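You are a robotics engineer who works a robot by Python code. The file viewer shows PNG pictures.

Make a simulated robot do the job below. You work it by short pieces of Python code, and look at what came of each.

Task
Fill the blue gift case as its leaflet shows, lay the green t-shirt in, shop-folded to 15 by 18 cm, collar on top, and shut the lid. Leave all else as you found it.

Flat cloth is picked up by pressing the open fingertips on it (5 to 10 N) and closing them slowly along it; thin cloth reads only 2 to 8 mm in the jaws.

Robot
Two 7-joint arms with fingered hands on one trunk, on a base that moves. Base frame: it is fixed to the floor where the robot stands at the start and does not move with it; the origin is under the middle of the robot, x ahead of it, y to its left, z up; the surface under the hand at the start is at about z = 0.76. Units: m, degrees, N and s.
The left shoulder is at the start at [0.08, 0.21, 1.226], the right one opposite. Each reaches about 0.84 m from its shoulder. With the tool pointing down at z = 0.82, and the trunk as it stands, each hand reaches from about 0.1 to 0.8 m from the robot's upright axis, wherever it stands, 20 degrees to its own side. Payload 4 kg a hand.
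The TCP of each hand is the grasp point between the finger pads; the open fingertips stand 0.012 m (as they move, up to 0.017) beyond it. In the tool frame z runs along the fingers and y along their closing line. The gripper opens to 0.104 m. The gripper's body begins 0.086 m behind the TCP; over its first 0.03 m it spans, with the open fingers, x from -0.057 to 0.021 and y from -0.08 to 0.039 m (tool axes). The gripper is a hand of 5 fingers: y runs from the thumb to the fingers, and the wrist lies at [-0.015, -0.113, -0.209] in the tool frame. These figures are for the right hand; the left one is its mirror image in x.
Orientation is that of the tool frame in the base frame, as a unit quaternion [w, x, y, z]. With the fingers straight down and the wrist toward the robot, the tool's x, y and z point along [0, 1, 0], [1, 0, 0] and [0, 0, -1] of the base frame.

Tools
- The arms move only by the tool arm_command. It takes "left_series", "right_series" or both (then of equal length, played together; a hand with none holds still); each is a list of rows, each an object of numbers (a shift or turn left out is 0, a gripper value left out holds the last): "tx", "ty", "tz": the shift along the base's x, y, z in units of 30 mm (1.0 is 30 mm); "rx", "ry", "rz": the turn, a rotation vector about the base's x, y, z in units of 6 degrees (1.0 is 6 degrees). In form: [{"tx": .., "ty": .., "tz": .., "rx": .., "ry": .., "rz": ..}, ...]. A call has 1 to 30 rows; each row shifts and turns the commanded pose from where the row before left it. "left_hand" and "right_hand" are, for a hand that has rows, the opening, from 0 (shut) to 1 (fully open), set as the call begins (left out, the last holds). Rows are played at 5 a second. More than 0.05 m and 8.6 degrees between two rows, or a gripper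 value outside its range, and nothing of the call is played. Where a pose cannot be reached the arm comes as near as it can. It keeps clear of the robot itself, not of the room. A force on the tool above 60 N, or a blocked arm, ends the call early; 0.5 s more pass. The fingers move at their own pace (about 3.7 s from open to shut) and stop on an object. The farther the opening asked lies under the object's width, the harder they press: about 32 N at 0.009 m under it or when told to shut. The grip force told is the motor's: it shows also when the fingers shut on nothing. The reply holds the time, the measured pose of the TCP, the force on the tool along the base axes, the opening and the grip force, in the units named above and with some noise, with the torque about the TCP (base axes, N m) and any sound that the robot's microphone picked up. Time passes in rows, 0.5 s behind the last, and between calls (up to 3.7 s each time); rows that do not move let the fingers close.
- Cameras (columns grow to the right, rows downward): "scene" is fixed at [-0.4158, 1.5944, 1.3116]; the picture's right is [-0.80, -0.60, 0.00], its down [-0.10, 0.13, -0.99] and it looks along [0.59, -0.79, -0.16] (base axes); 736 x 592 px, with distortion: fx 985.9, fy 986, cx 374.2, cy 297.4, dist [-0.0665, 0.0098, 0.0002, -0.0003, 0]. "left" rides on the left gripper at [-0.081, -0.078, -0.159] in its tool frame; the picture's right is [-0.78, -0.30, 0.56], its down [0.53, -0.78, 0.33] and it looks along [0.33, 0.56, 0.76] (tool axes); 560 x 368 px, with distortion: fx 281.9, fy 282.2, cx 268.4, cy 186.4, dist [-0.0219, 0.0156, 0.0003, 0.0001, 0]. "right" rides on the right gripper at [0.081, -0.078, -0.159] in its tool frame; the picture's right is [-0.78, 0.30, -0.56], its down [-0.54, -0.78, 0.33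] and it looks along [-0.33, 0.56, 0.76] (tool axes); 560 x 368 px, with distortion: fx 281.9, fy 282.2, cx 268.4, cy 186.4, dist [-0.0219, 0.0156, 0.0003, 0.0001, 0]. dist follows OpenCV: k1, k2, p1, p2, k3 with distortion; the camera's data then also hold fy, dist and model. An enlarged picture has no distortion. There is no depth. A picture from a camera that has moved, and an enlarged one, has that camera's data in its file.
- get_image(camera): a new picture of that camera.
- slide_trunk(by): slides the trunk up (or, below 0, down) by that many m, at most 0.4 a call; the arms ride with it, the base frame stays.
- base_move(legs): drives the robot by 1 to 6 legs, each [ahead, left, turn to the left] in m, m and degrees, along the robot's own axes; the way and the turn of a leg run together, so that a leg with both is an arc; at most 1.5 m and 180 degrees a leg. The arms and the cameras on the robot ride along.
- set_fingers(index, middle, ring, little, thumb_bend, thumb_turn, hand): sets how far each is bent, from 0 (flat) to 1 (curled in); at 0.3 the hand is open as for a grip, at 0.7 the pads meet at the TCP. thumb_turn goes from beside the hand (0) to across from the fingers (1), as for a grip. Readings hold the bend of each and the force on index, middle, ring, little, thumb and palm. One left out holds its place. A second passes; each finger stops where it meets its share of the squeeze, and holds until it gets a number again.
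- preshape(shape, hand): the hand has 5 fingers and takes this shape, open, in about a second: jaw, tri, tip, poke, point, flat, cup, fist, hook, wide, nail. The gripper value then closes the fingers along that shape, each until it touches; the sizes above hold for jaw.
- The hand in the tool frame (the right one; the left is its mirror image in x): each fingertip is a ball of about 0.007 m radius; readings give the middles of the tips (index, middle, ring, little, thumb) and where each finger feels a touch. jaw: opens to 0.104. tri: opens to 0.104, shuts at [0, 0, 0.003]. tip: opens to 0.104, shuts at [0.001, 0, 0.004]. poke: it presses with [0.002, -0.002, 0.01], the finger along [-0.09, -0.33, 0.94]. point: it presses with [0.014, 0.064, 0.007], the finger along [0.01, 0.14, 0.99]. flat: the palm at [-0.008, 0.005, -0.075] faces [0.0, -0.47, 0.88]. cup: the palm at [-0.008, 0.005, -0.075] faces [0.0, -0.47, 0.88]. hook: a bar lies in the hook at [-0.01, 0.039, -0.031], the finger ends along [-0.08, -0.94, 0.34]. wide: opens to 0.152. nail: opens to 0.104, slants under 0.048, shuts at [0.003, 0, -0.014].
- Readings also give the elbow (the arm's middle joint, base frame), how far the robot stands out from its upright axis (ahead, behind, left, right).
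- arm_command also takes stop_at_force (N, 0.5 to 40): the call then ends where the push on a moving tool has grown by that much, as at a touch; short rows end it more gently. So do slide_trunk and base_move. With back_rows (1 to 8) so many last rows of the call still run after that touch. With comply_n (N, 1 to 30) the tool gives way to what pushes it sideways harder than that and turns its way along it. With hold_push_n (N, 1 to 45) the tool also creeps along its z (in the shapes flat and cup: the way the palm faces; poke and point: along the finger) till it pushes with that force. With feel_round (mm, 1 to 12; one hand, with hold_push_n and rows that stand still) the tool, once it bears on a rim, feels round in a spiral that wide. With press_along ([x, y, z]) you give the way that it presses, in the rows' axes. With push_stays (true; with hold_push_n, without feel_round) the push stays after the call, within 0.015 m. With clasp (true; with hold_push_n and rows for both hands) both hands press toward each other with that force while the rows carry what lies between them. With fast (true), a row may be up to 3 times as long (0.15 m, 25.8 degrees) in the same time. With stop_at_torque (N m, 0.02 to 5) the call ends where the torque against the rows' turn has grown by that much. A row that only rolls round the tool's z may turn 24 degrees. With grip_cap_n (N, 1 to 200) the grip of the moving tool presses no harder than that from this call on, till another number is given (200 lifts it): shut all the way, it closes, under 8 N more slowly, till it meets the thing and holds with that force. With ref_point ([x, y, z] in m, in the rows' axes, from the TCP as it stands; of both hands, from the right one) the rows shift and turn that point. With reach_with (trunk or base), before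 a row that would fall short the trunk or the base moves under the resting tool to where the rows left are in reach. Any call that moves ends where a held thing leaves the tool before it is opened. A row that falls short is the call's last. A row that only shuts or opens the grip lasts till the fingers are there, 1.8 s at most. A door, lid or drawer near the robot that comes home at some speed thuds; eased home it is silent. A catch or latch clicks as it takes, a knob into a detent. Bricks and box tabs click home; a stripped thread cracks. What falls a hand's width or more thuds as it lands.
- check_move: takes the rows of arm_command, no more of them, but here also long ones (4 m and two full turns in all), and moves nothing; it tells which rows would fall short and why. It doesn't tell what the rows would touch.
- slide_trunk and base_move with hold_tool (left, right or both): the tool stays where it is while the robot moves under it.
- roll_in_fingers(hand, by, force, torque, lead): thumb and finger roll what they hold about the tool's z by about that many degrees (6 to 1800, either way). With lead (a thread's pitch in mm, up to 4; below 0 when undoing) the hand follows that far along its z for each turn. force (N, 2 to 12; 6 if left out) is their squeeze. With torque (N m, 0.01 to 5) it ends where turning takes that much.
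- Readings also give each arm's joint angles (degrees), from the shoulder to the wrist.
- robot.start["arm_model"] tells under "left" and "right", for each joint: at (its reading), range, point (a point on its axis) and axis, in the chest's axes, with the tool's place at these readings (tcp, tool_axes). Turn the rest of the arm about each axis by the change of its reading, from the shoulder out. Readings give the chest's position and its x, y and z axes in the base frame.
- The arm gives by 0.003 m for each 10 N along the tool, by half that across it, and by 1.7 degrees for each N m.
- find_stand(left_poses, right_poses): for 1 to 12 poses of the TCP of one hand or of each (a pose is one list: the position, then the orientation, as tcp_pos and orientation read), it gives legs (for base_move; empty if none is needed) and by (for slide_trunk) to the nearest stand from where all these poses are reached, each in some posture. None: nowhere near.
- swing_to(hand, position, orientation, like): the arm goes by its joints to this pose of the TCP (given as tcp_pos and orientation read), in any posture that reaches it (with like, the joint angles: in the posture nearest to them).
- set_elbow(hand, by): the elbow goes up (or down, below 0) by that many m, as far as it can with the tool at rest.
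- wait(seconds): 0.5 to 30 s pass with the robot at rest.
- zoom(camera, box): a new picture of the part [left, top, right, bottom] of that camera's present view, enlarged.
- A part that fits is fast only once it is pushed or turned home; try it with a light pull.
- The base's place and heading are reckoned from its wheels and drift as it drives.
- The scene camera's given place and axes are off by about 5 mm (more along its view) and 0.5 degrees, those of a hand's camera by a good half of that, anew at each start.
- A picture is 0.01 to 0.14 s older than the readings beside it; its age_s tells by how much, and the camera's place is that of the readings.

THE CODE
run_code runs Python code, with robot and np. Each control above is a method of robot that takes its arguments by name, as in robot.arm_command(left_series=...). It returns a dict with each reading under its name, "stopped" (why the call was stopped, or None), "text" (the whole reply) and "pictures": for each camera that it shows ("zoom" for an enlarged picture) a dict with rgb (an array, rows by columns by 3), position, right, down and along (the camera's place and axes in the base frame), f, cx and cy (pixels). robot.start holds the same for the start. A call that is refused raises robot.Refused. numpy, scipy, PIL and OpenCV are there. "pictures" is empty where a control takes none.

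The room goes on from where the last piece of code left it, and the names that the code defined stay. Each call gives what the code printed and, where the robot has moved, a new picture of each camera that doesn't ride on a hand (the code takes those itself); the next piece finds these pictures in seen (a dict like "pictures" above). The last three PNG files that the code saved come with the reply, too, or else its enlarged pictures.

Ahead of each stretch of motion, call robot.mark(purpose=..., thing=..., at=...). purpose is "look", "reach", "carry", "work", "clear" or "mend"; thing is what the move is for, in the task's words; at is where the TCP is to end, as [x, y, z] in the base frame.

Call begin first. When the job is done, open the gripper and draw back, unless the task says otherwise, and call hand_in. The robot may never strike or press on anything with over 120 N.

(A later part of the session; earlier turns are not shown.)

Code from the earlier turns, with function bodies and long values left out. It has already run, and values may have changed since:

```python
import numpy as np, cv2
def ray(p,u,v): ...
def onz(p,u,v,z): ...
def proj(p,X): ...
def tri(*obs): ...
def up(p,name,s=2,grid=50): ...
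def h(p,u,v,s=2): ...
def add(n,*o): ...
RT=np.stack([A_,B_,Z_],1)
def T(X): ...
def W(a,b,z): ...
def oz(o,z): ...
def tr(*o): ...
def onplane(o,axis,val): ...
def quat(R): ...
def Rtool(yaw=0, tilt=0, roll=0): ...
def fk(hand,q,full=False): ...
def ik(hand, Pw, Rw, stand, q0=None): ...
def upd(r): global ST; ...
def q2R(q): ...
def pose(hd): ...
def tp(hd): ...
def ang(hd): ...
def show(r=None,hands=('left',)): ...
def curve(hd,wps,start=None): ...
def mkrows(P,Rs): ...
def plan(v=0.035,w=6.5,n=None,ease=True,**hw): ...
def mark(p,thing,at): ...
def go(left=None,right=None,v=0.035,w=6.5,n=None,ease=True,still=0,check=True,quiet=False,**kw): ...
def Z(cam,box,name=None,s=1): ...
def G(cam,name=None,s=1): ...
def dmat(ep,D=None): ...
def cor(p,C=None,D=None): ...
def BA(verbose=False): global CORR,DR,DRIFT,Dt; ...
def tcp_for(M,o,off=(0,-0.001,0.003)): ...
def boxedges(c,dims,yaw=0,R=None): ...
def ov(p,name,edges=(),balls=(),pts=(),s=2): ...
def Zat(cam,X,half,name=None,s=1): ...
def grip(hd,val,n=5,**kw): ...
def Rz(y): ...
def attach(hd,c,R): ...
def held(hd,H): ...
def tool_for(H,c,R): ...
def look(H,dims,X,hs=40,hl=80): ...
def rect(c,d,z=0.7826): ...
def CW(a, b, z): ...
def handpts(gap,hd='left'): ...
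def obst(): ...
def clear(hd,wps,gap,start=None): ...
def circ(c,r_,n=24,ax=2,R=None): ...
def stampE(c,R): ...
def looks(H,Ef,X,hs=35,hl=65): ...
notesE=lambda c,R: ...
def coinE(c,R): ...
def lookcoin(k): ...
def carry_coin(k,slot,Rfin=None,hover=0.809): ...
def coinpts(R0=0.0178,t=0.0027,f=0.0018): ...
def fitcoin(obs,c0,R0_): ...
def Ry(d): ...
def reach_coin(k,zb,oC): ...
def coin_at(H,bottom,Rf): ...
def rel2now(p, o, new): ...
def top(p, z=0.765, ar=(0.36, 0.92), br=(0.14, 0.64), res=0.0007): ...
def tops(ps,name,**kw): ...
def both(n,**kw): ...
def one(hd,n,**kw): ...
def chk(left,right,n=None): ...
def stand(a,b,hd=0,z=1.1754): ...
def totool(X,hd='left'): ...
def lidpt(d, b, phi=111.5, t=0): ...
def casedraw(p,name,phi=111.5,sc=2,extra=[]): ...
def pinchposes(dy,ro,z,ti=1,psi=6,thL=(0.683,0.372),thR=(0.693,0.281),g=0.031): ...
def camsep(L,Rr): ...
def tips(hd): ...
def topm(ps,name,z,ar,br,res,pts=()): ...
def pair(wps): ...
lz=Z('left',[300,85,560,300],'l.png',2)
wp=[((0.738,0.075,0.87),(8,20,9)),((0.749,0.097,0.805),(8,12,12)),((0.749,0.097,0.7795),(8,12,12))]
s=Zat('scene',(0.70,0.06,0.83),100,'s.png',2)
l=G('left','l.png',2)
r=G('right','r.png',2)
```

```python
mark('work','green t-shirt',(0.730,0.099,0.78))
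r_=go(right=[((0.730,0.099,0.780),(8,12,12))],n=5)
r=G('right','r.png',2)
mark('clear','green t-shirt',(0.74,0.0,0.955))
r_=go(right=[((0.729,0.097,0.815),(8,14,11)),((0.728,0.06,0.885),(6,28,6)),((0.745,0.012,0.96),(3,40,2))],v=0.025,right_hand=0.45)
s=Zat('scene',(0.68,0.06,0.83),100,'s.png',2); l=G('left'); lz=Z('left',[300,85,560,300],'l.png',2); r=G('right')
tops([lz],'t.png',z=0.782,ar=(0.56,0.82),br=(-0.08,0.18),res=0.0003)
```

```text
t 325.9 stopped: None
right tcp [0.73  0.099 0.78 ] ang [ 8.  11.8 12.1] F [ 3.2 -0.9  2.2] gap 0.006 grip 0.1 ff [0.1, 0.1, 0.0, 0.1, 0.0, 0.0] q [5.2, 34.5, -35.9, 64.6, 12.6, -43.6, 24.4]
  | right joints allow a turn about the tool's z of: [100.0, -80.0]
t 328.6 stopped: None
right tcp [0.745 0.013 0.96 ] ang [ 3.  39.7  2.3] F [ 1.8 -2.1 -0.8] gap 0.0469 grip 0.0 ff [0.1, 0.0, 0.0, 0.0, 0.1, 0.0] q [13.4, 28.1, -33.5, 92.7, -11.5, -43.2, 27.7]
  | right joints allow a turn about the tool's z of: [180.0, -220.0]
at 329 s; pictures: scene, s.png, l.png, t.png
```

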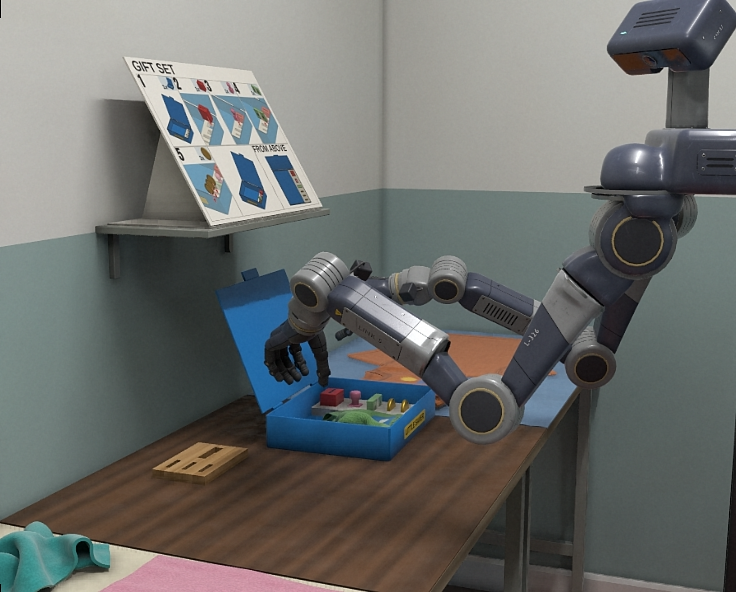

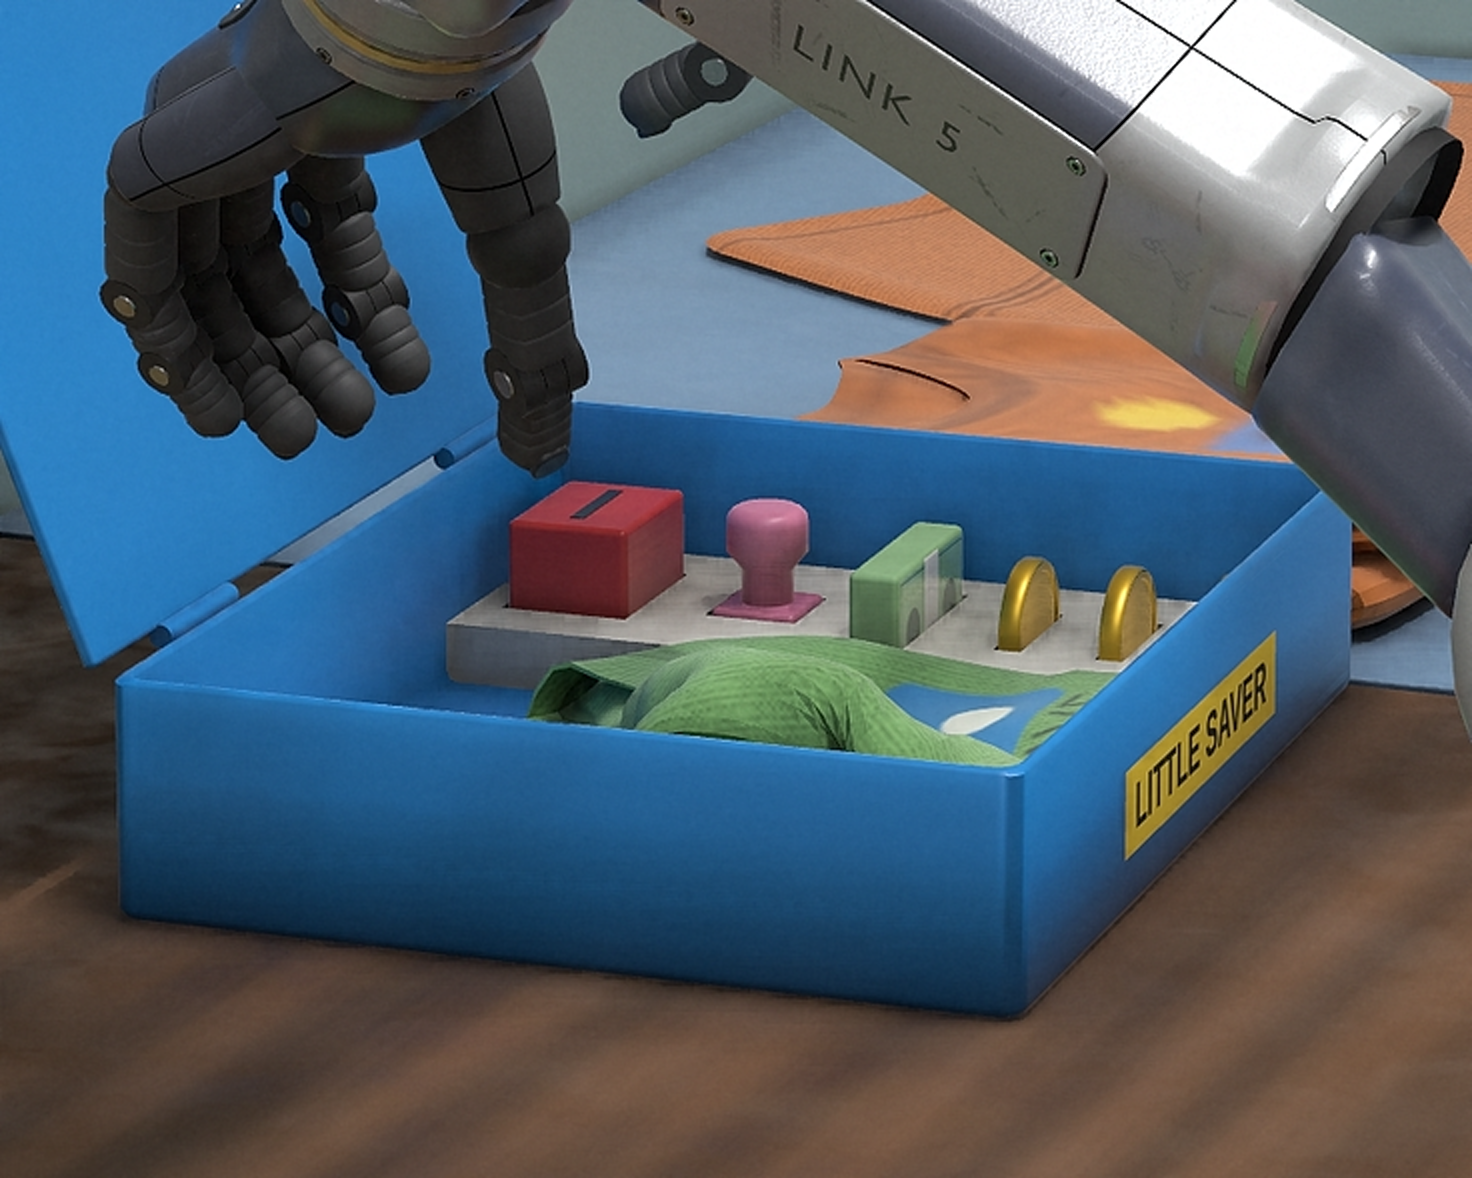

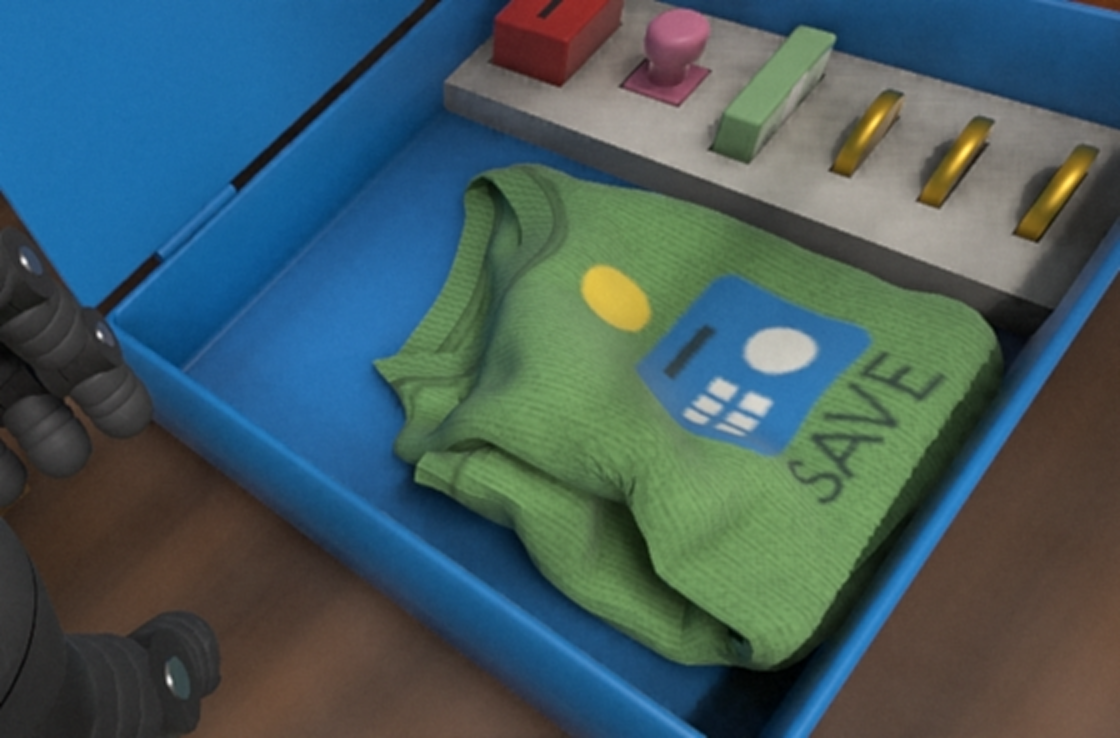

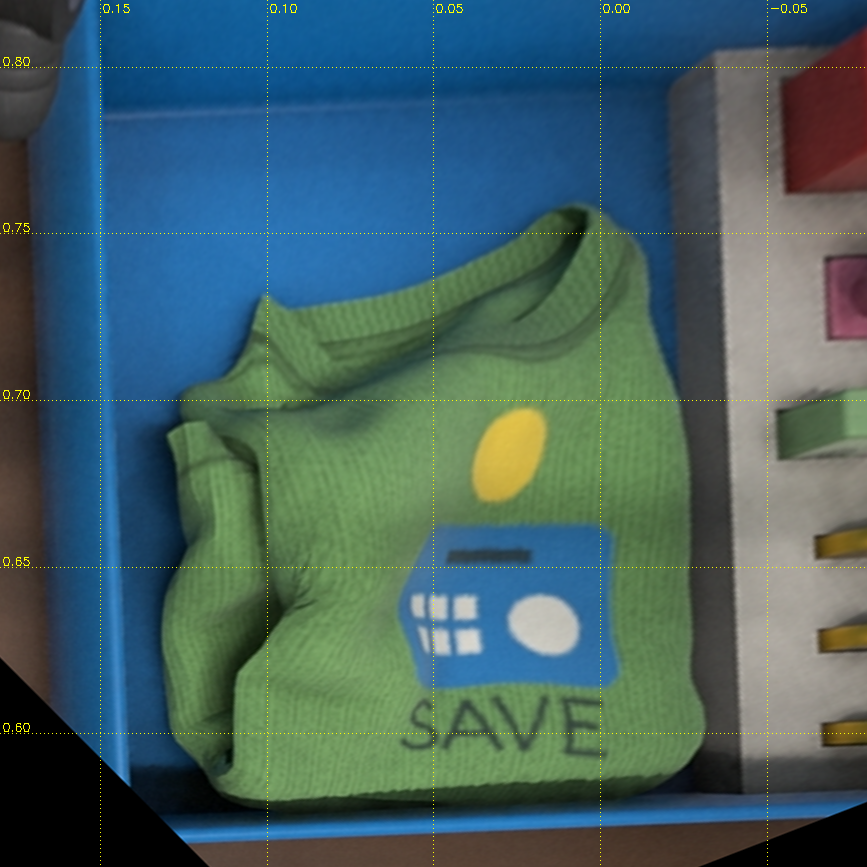

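```python
print('hump',[onplane(h(s,730,645),1,b) for b in (0.06,0.08,0.10)])
print('tipL',oz(h(lz,374,361),0.769),oz(h(lz,374,361),0.776))
mark('mend','green t-shirt',(0.755,0.094,0.778))
wp=[((0.74,0.07,0.88),(9,20,5)),((0.732,0.099,0.81),(12,6,6)),((0.727,0.099,0.778),(12,6,6))]
print(clear('right',wp,0.0))
r_=go(right=wp,v=0.019,right_hand=0.05)
print(tips('right'))
s=Zat('scene',(0.70,0.06,0.83),100,'s.png',2); l=Z('left',[300,85,560,300],'l.png',2); r=G('right','r.png',2)
```

```text
hump [array([0.683, 0.06 , 0.816]), array([0.675, 0.08 , 0.822]), array([0.667, 0.1  , 0.828])]
tipL [0.738 0.094 0.769] [0.734 0.098 0.776]
{'lid': (0.031, 0.9, 26), 'shelf': (0.12, 0.0, 17), 'wall': (0.23, 0.83, 26), 'rim': (0.027, 0.93, 26)}
t 331.9 stopped: None
right tcp [0.728 0.099 0.778] ang [12.1  6.3  5.8] F [ 0.2 -3.   3.9] gap 0.0051 grip 0.0 ff [0.0, 0.1, 0.1, 0.0, 0.0, 0.0] q [2.7, 39.2, -36.7, 61.2, 13.2, -51.1, 21.4]
  | right joints allow a turn about the tool's z of: [90.0, -80.0]
[[0.736 0.108 0.777]
 [0.74  0.091 0.775]
 [0.744 0.075 0.778]
 [0.748 0.058 0.787]
 [0.718 0.098 0.774]]
at 332 s; pictures: scene, s.png, l.png, r.png
```

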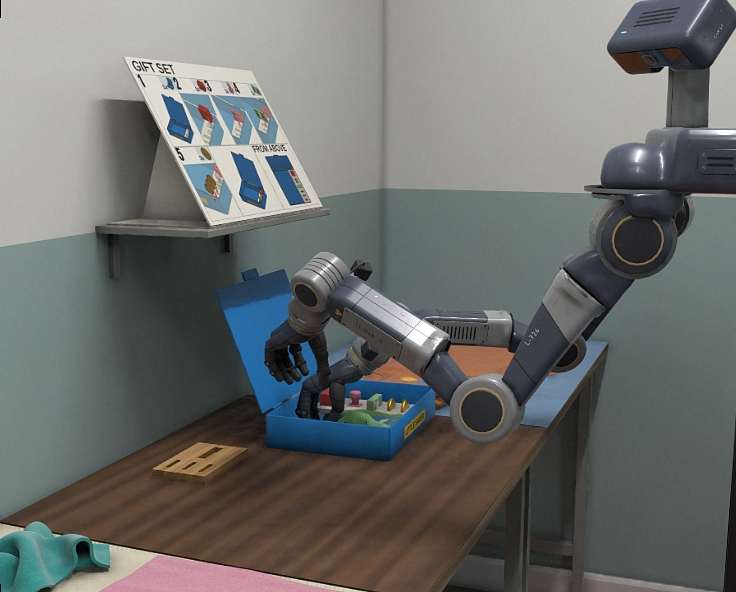

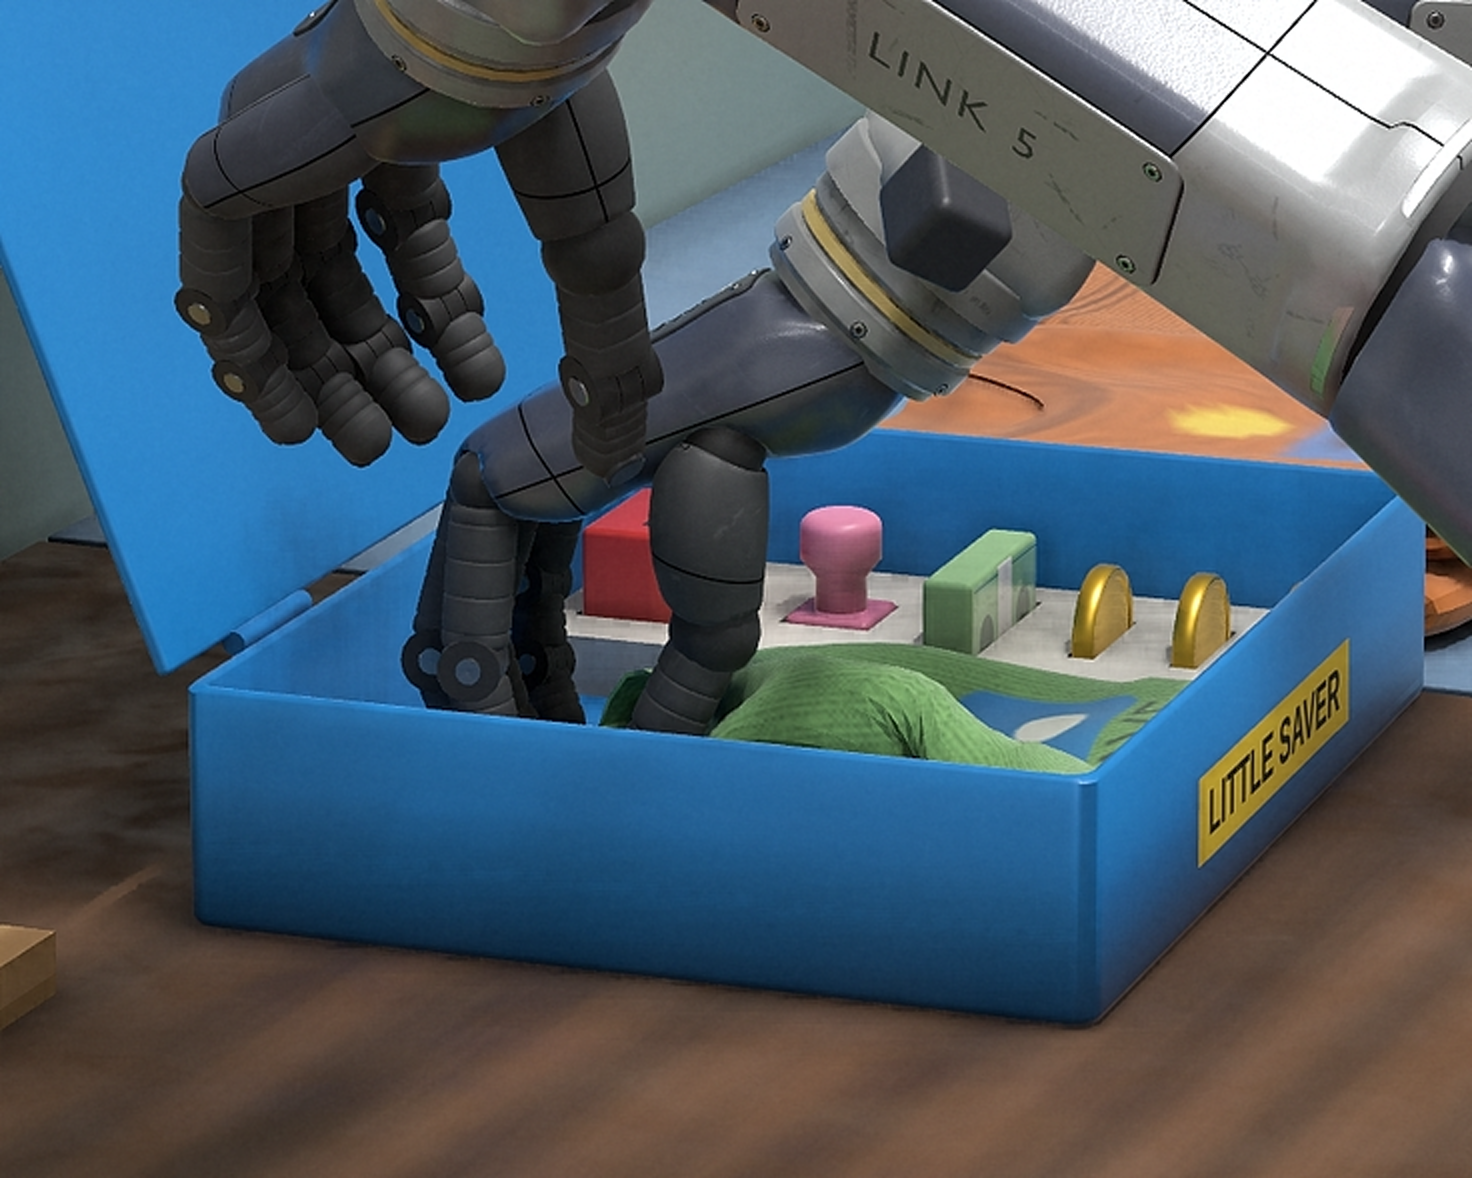

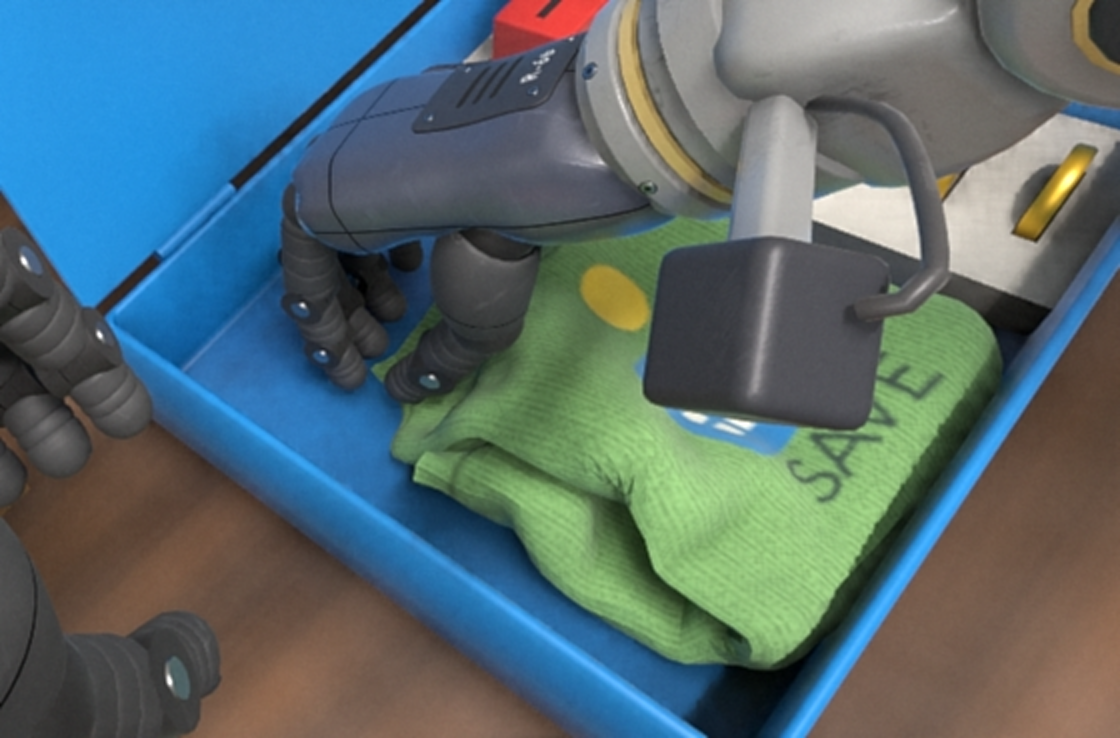

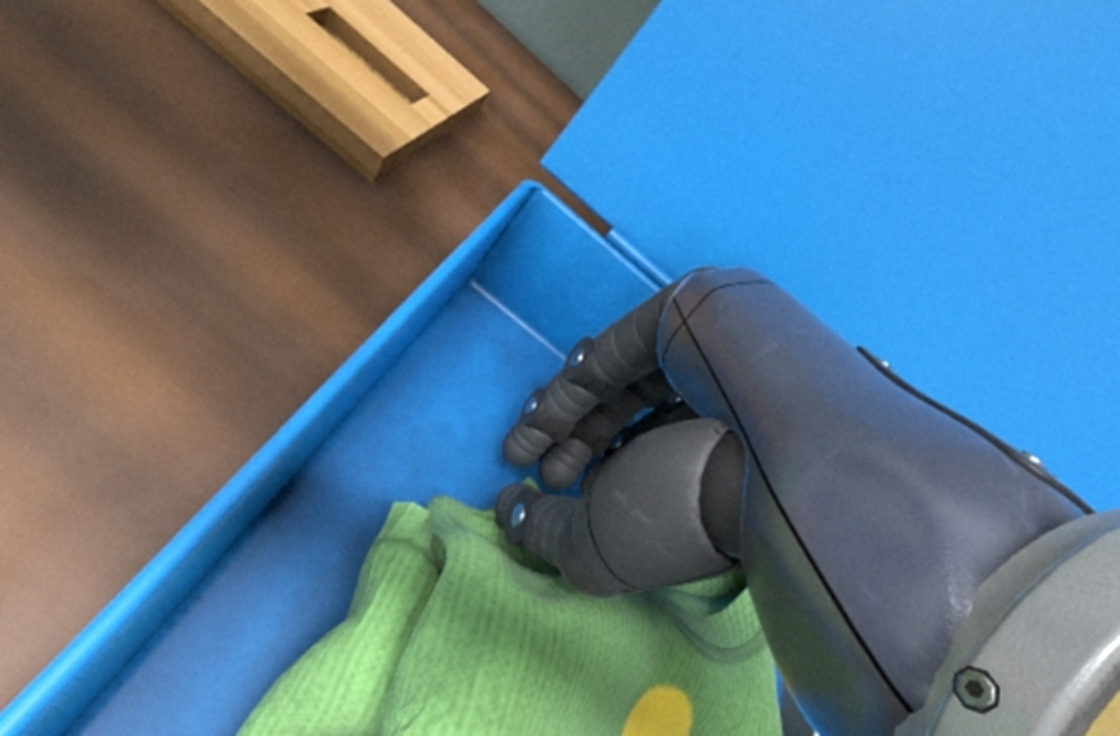

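```python
r_=go(right=[((0.754,0.094,0.778),(11,8,6))],n=6)
s=Zat('scene',(0.70,0.06,0.83),100,'s.png',2); l=Z('left',[300,85,560,300],'l.png',2); r=G('right','r.png',2)
```

```text
t 333.6 stopped: None
right tcp [0.752 0.095 0.779] ang [11.1  7.7  5.7] F [-1.6 -1.3  3.3] gap 0.0046 grip 0.2 ff [0.1, 1.1, 0.0, 0.0, 0.0, 0.0] q [1.3, 42.5, -35.7, 55.0, 13.9, -47.1, 21.2]
  | right joints allow a turn about the tool's z of: [80.0, -70.0]
at 334 s; pictures: scene, s.png, l.png, r.png
```

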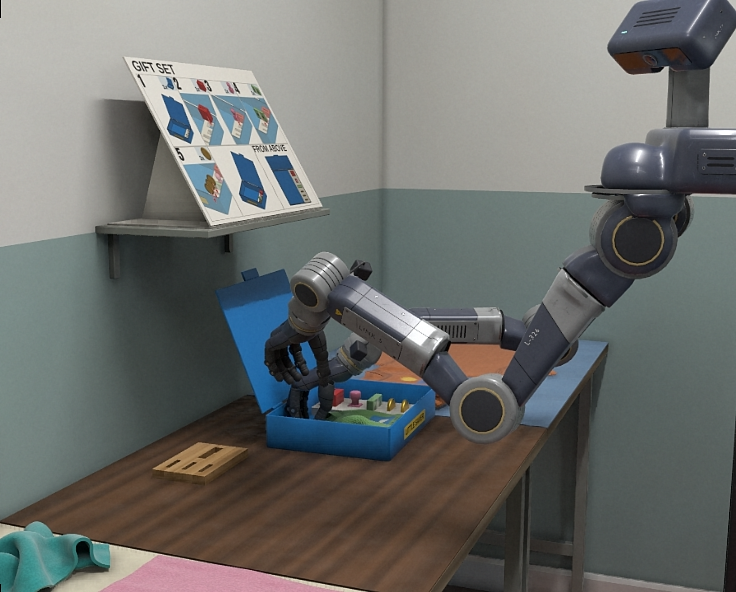

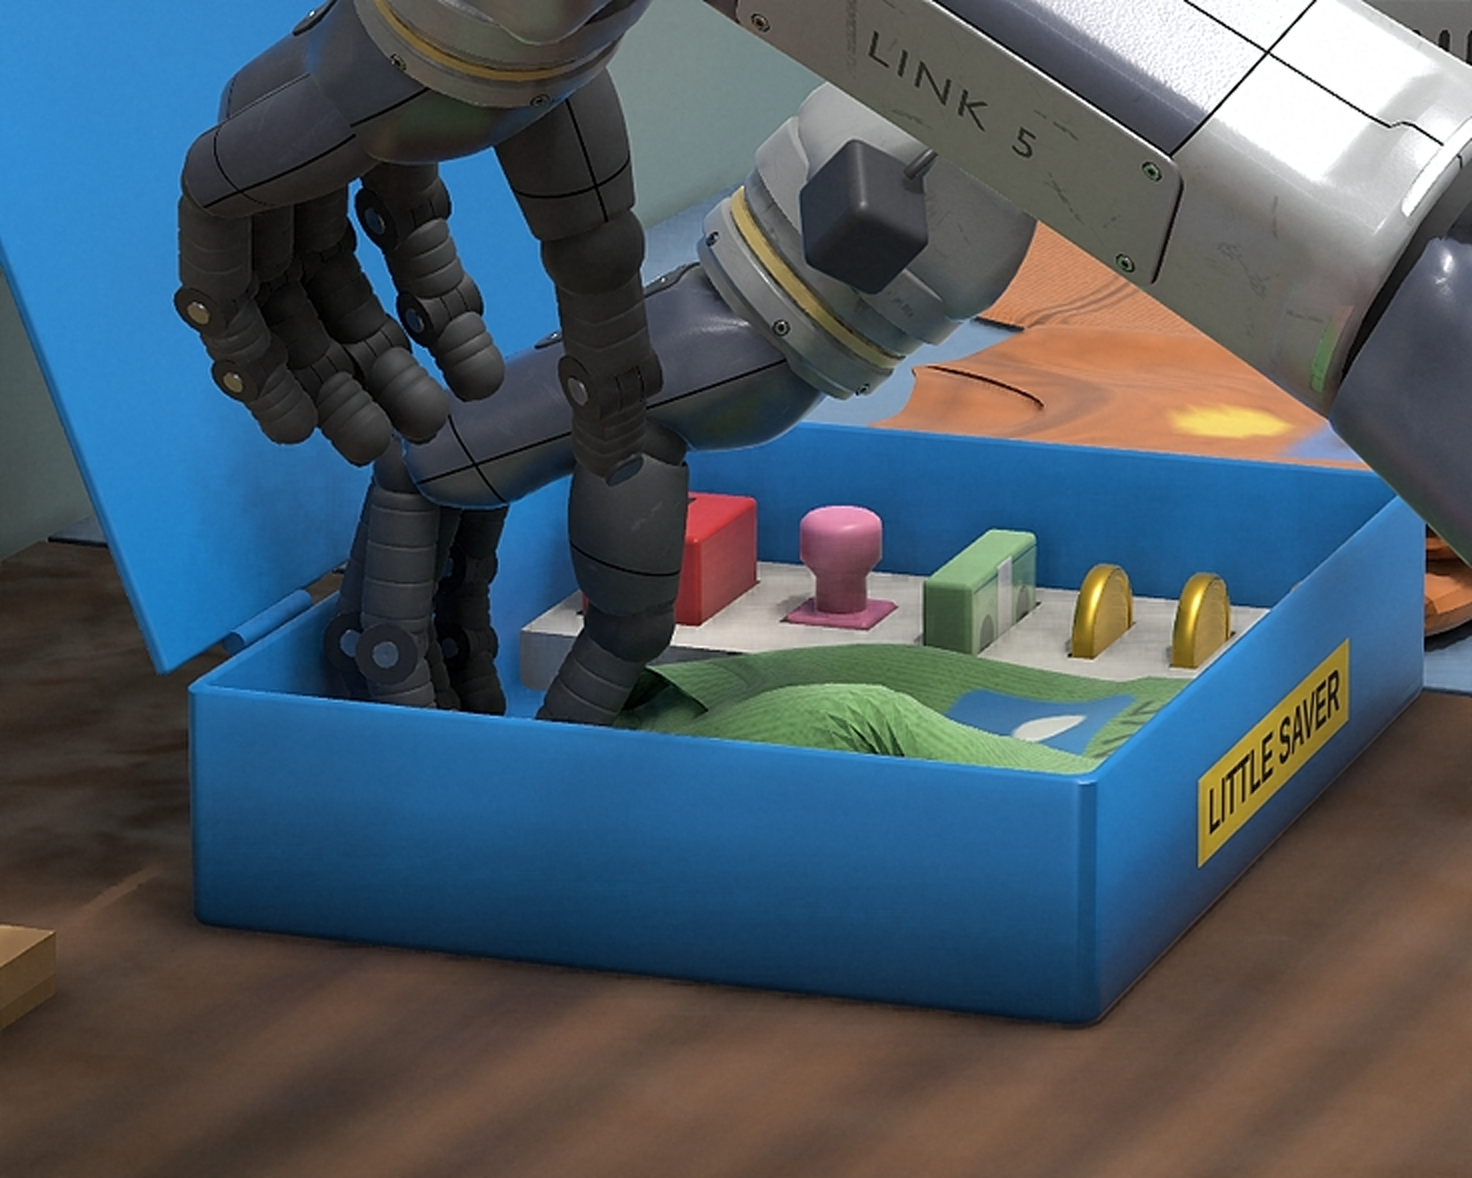

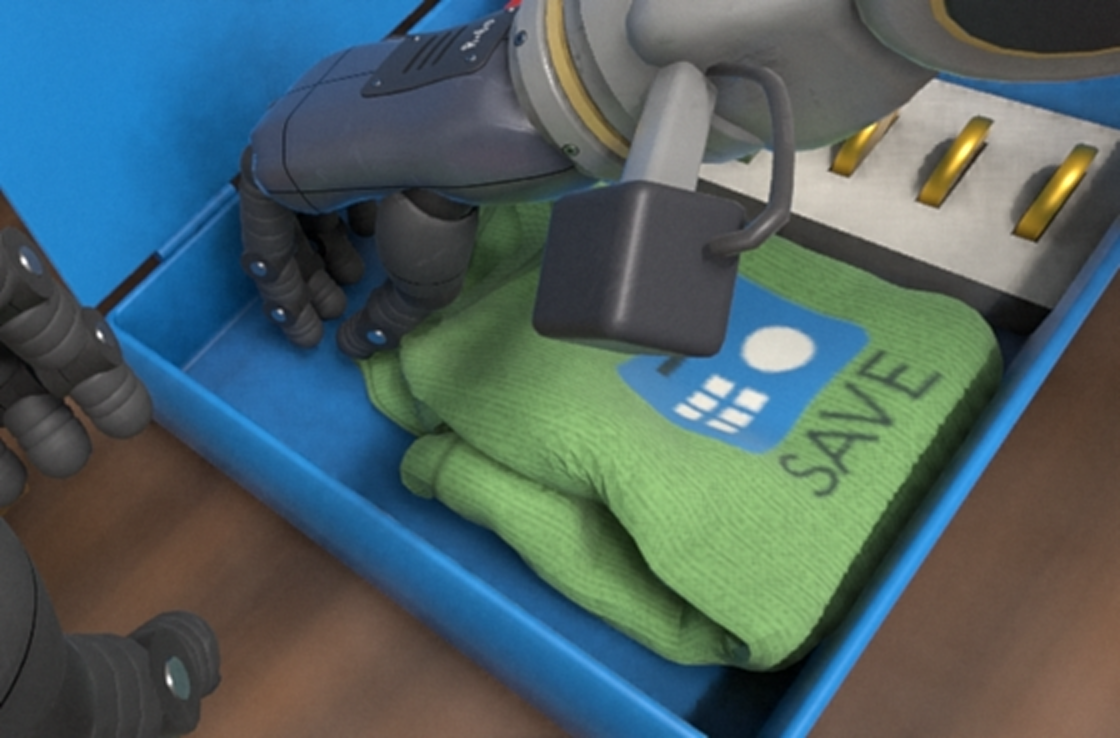

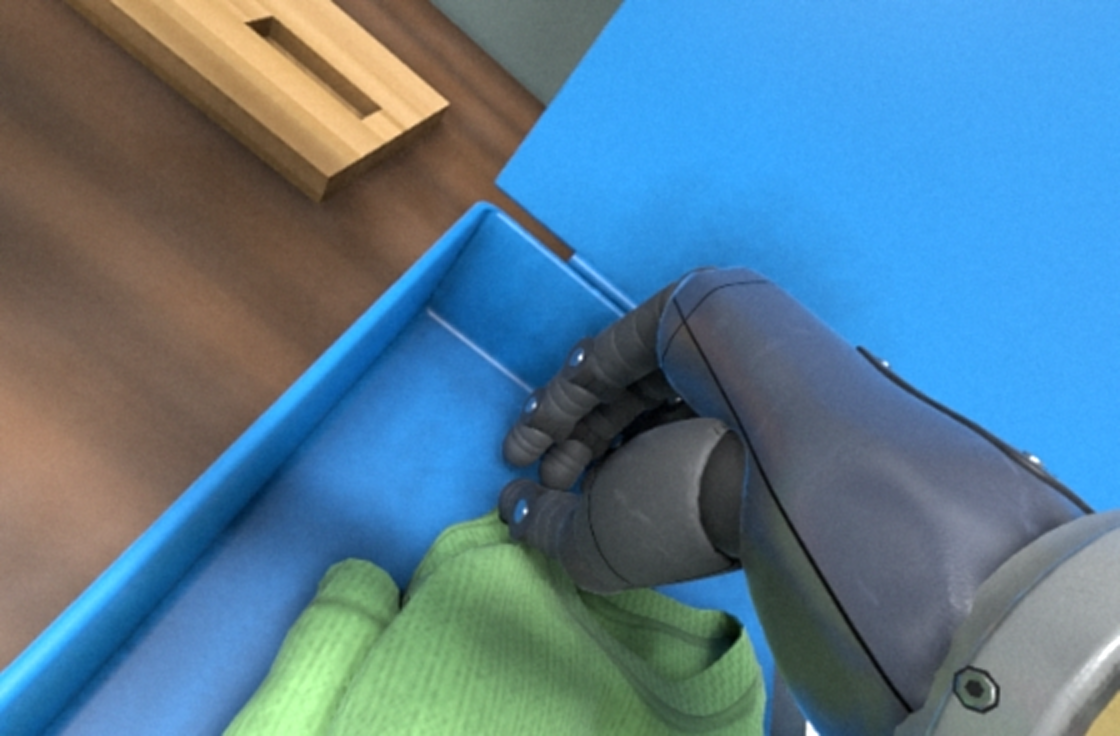

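```python
r_=go(right=[((0.760,0.093,0.779),(10,15,6))],n=3)
r_=go(right=[((0.759,0.092,0.81),(10,17,6)),((0.745,0.06,0.875),(7,27,4)),((0.745,0.015,0.95),(3,38,2))],v=0.025)
s=Zat('scene',(0.68,0.06,0.83),100,'s.png',2); l=G('left'); lz=Z('left',[300,85,560,300],'l.png',2); r=G('right')
tops([lz],'t.png',z=0.782,ar=(0.56,0.82),br=(-0.08,0.18),res=0.0003)
```

```text
t 335.1 stopped: None
right tcp [0.758 0.094 0.781] ang [ 9.8 15.2  6.3] F [-6.8 -2.2  7.2] gap 0.0041 grip 0.1 ff [0.0, 3.4, 0.0, 0.0, 0.0, 0.0] q [2.2, 38.3, -35.3, 57.7, 7.2, -39.2, 25.1]
  | right joints allow a turn about the tool's z of: [80.0, -80.0]
t 337.8 stopped: None
right tcp [0.749 0.012 0.947] ang [ 3.3 38.2  1.9] F [ 1.5 -1.8 -0.4] gap 0.0032 grip 0.1 ff [0.0, 0.0, 0.0, 0.1, 0.0, 0.0] q [12.6, 28.2, -32.7, 90.7, -11.2, -42.8, 27.2]
  | right joints allow a turn about the tool's z of: [170.0, -210.0]
at 338 s; pictures: scene, s.png, l.png, t.png
```

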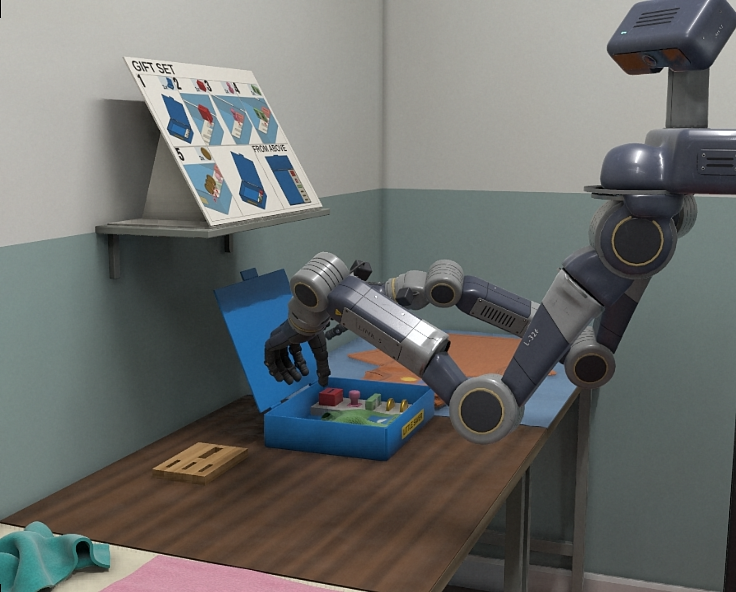

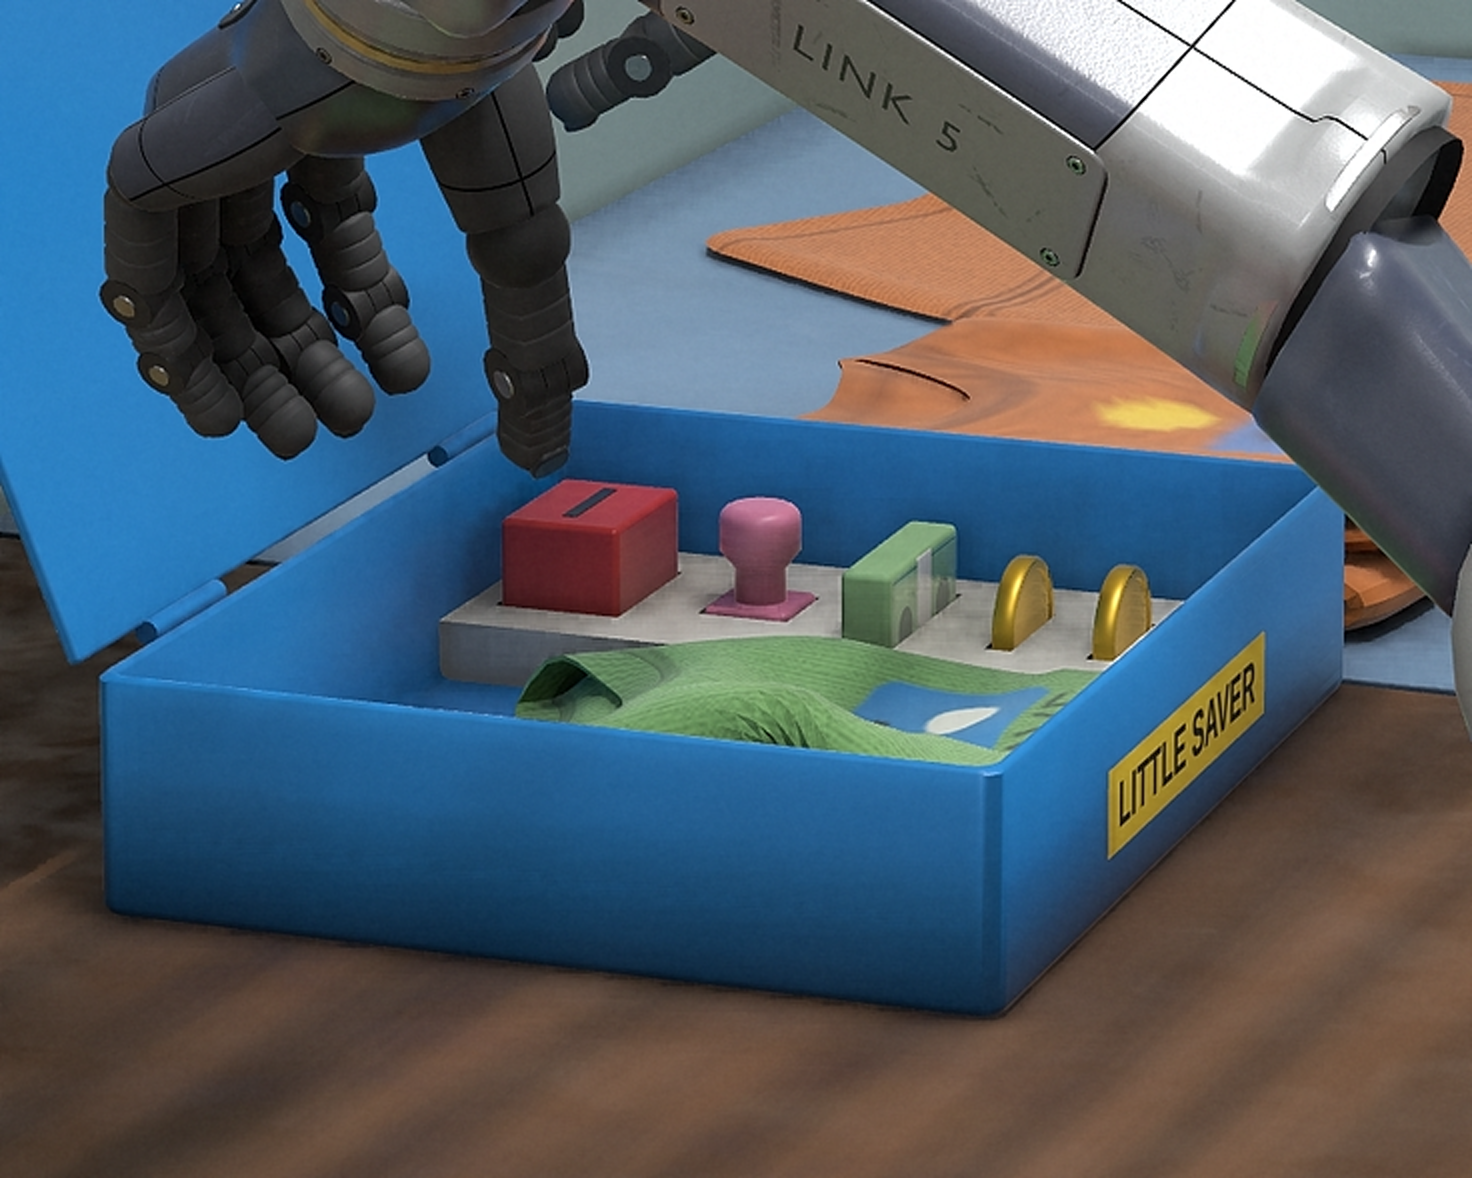

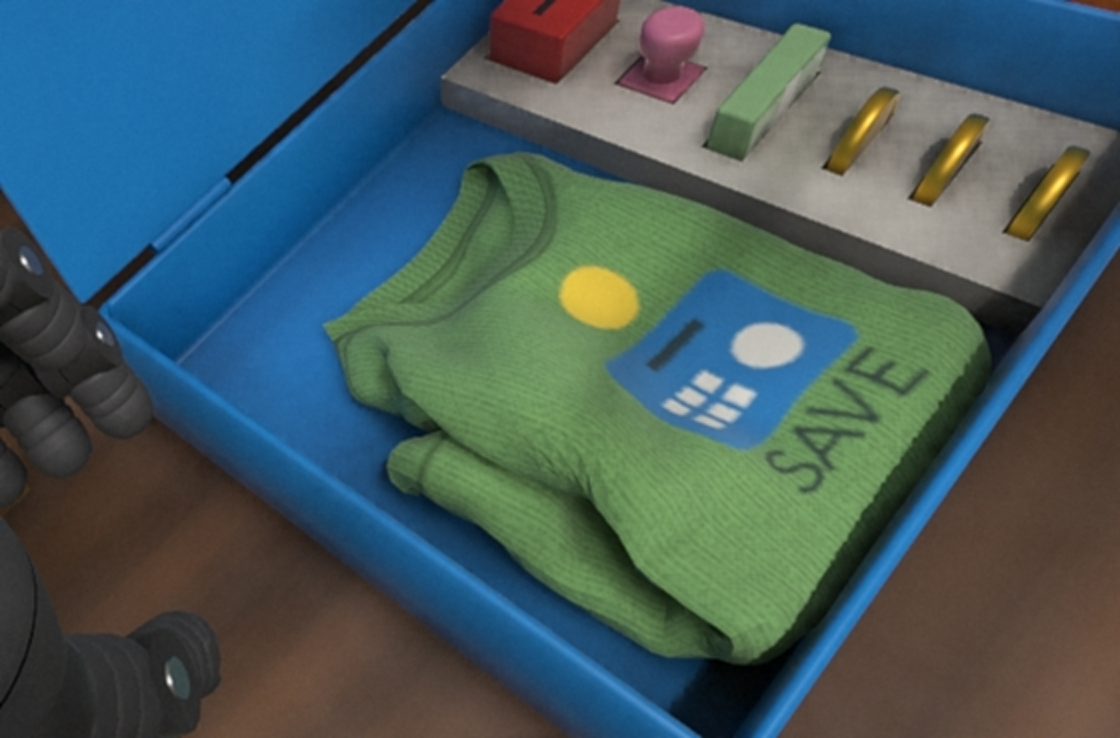

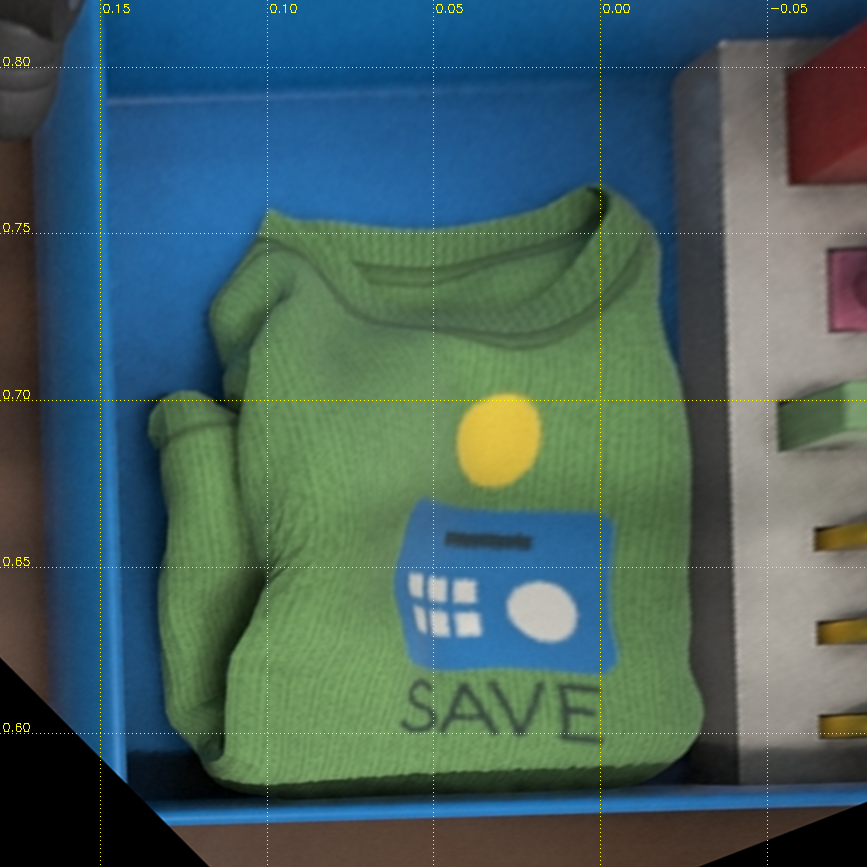

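```python
print('hump',[onplane(h(s,740,680),1,b) for b in (0.06,0.075,0.09)])
print('wrinkle',tr(h(lz,555,462),h(s,765,712)))
print('white',tr(h(lz,767,345),h(s,962,720)),'print R corners',tr(h(lz,712,269),h(s,878,684)),tr(h(lz,858,324),h(s,1046,689)))
print('tipR',tr(h(lz,468,166),h(s,552,657)),'tipL',oz(h(lz,324,325),0.769))
print('right ridge',[onplane(h(s,790,635),1,b) for b in (-0.01,0.0,0.01)])
print('case FL',oz(h(s,990,773),0.822),'case BL',oz(h(s,101,678),0.822), 'old',CW(0.582,0.166,0.822),CW(0.814,0.166,0.822))
s3=Zat('scene',(0.87,0.02,0.99),70,'s.png',2); up(r,'r.png',2); up(l,'l.png',2)
```

```text
hump [array([0.681, 0.06 , 0.807]), array([0.674, 0.075, 0.812]), array([0.668, 0.09 , 0.816])]
wrinkle (array([0.652, 0.113, 0.817]), [0.0002, 0.0002])
white (array([0.635, 0.025, 0.792]), [0.0002, 0.0002]) print R corners (array([0.664, 0.008, 0.794]), [0.0008, 0.0008]) (array([0.619, 0.006, 0.796]), [0.0005, 0.0005])
tipR (array([0.756, 0.011, 0.792]), [0.0022, 0.0022]) tipL [0.764 0.093 0.769]
right ridge [array([ 0.696, -0.01 ,  0.798]), array([0.692, 0.   , 0.801]), array([0.688, 0.01 , 0.804])]
case FL [0.578 0.157 0.822] case BL [0.805 0.161 0.822] old [0.57  0.157 0.822] [0.802 0.166 0.822]
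at 338 s; pictures: s.png, r.png, l.png
```

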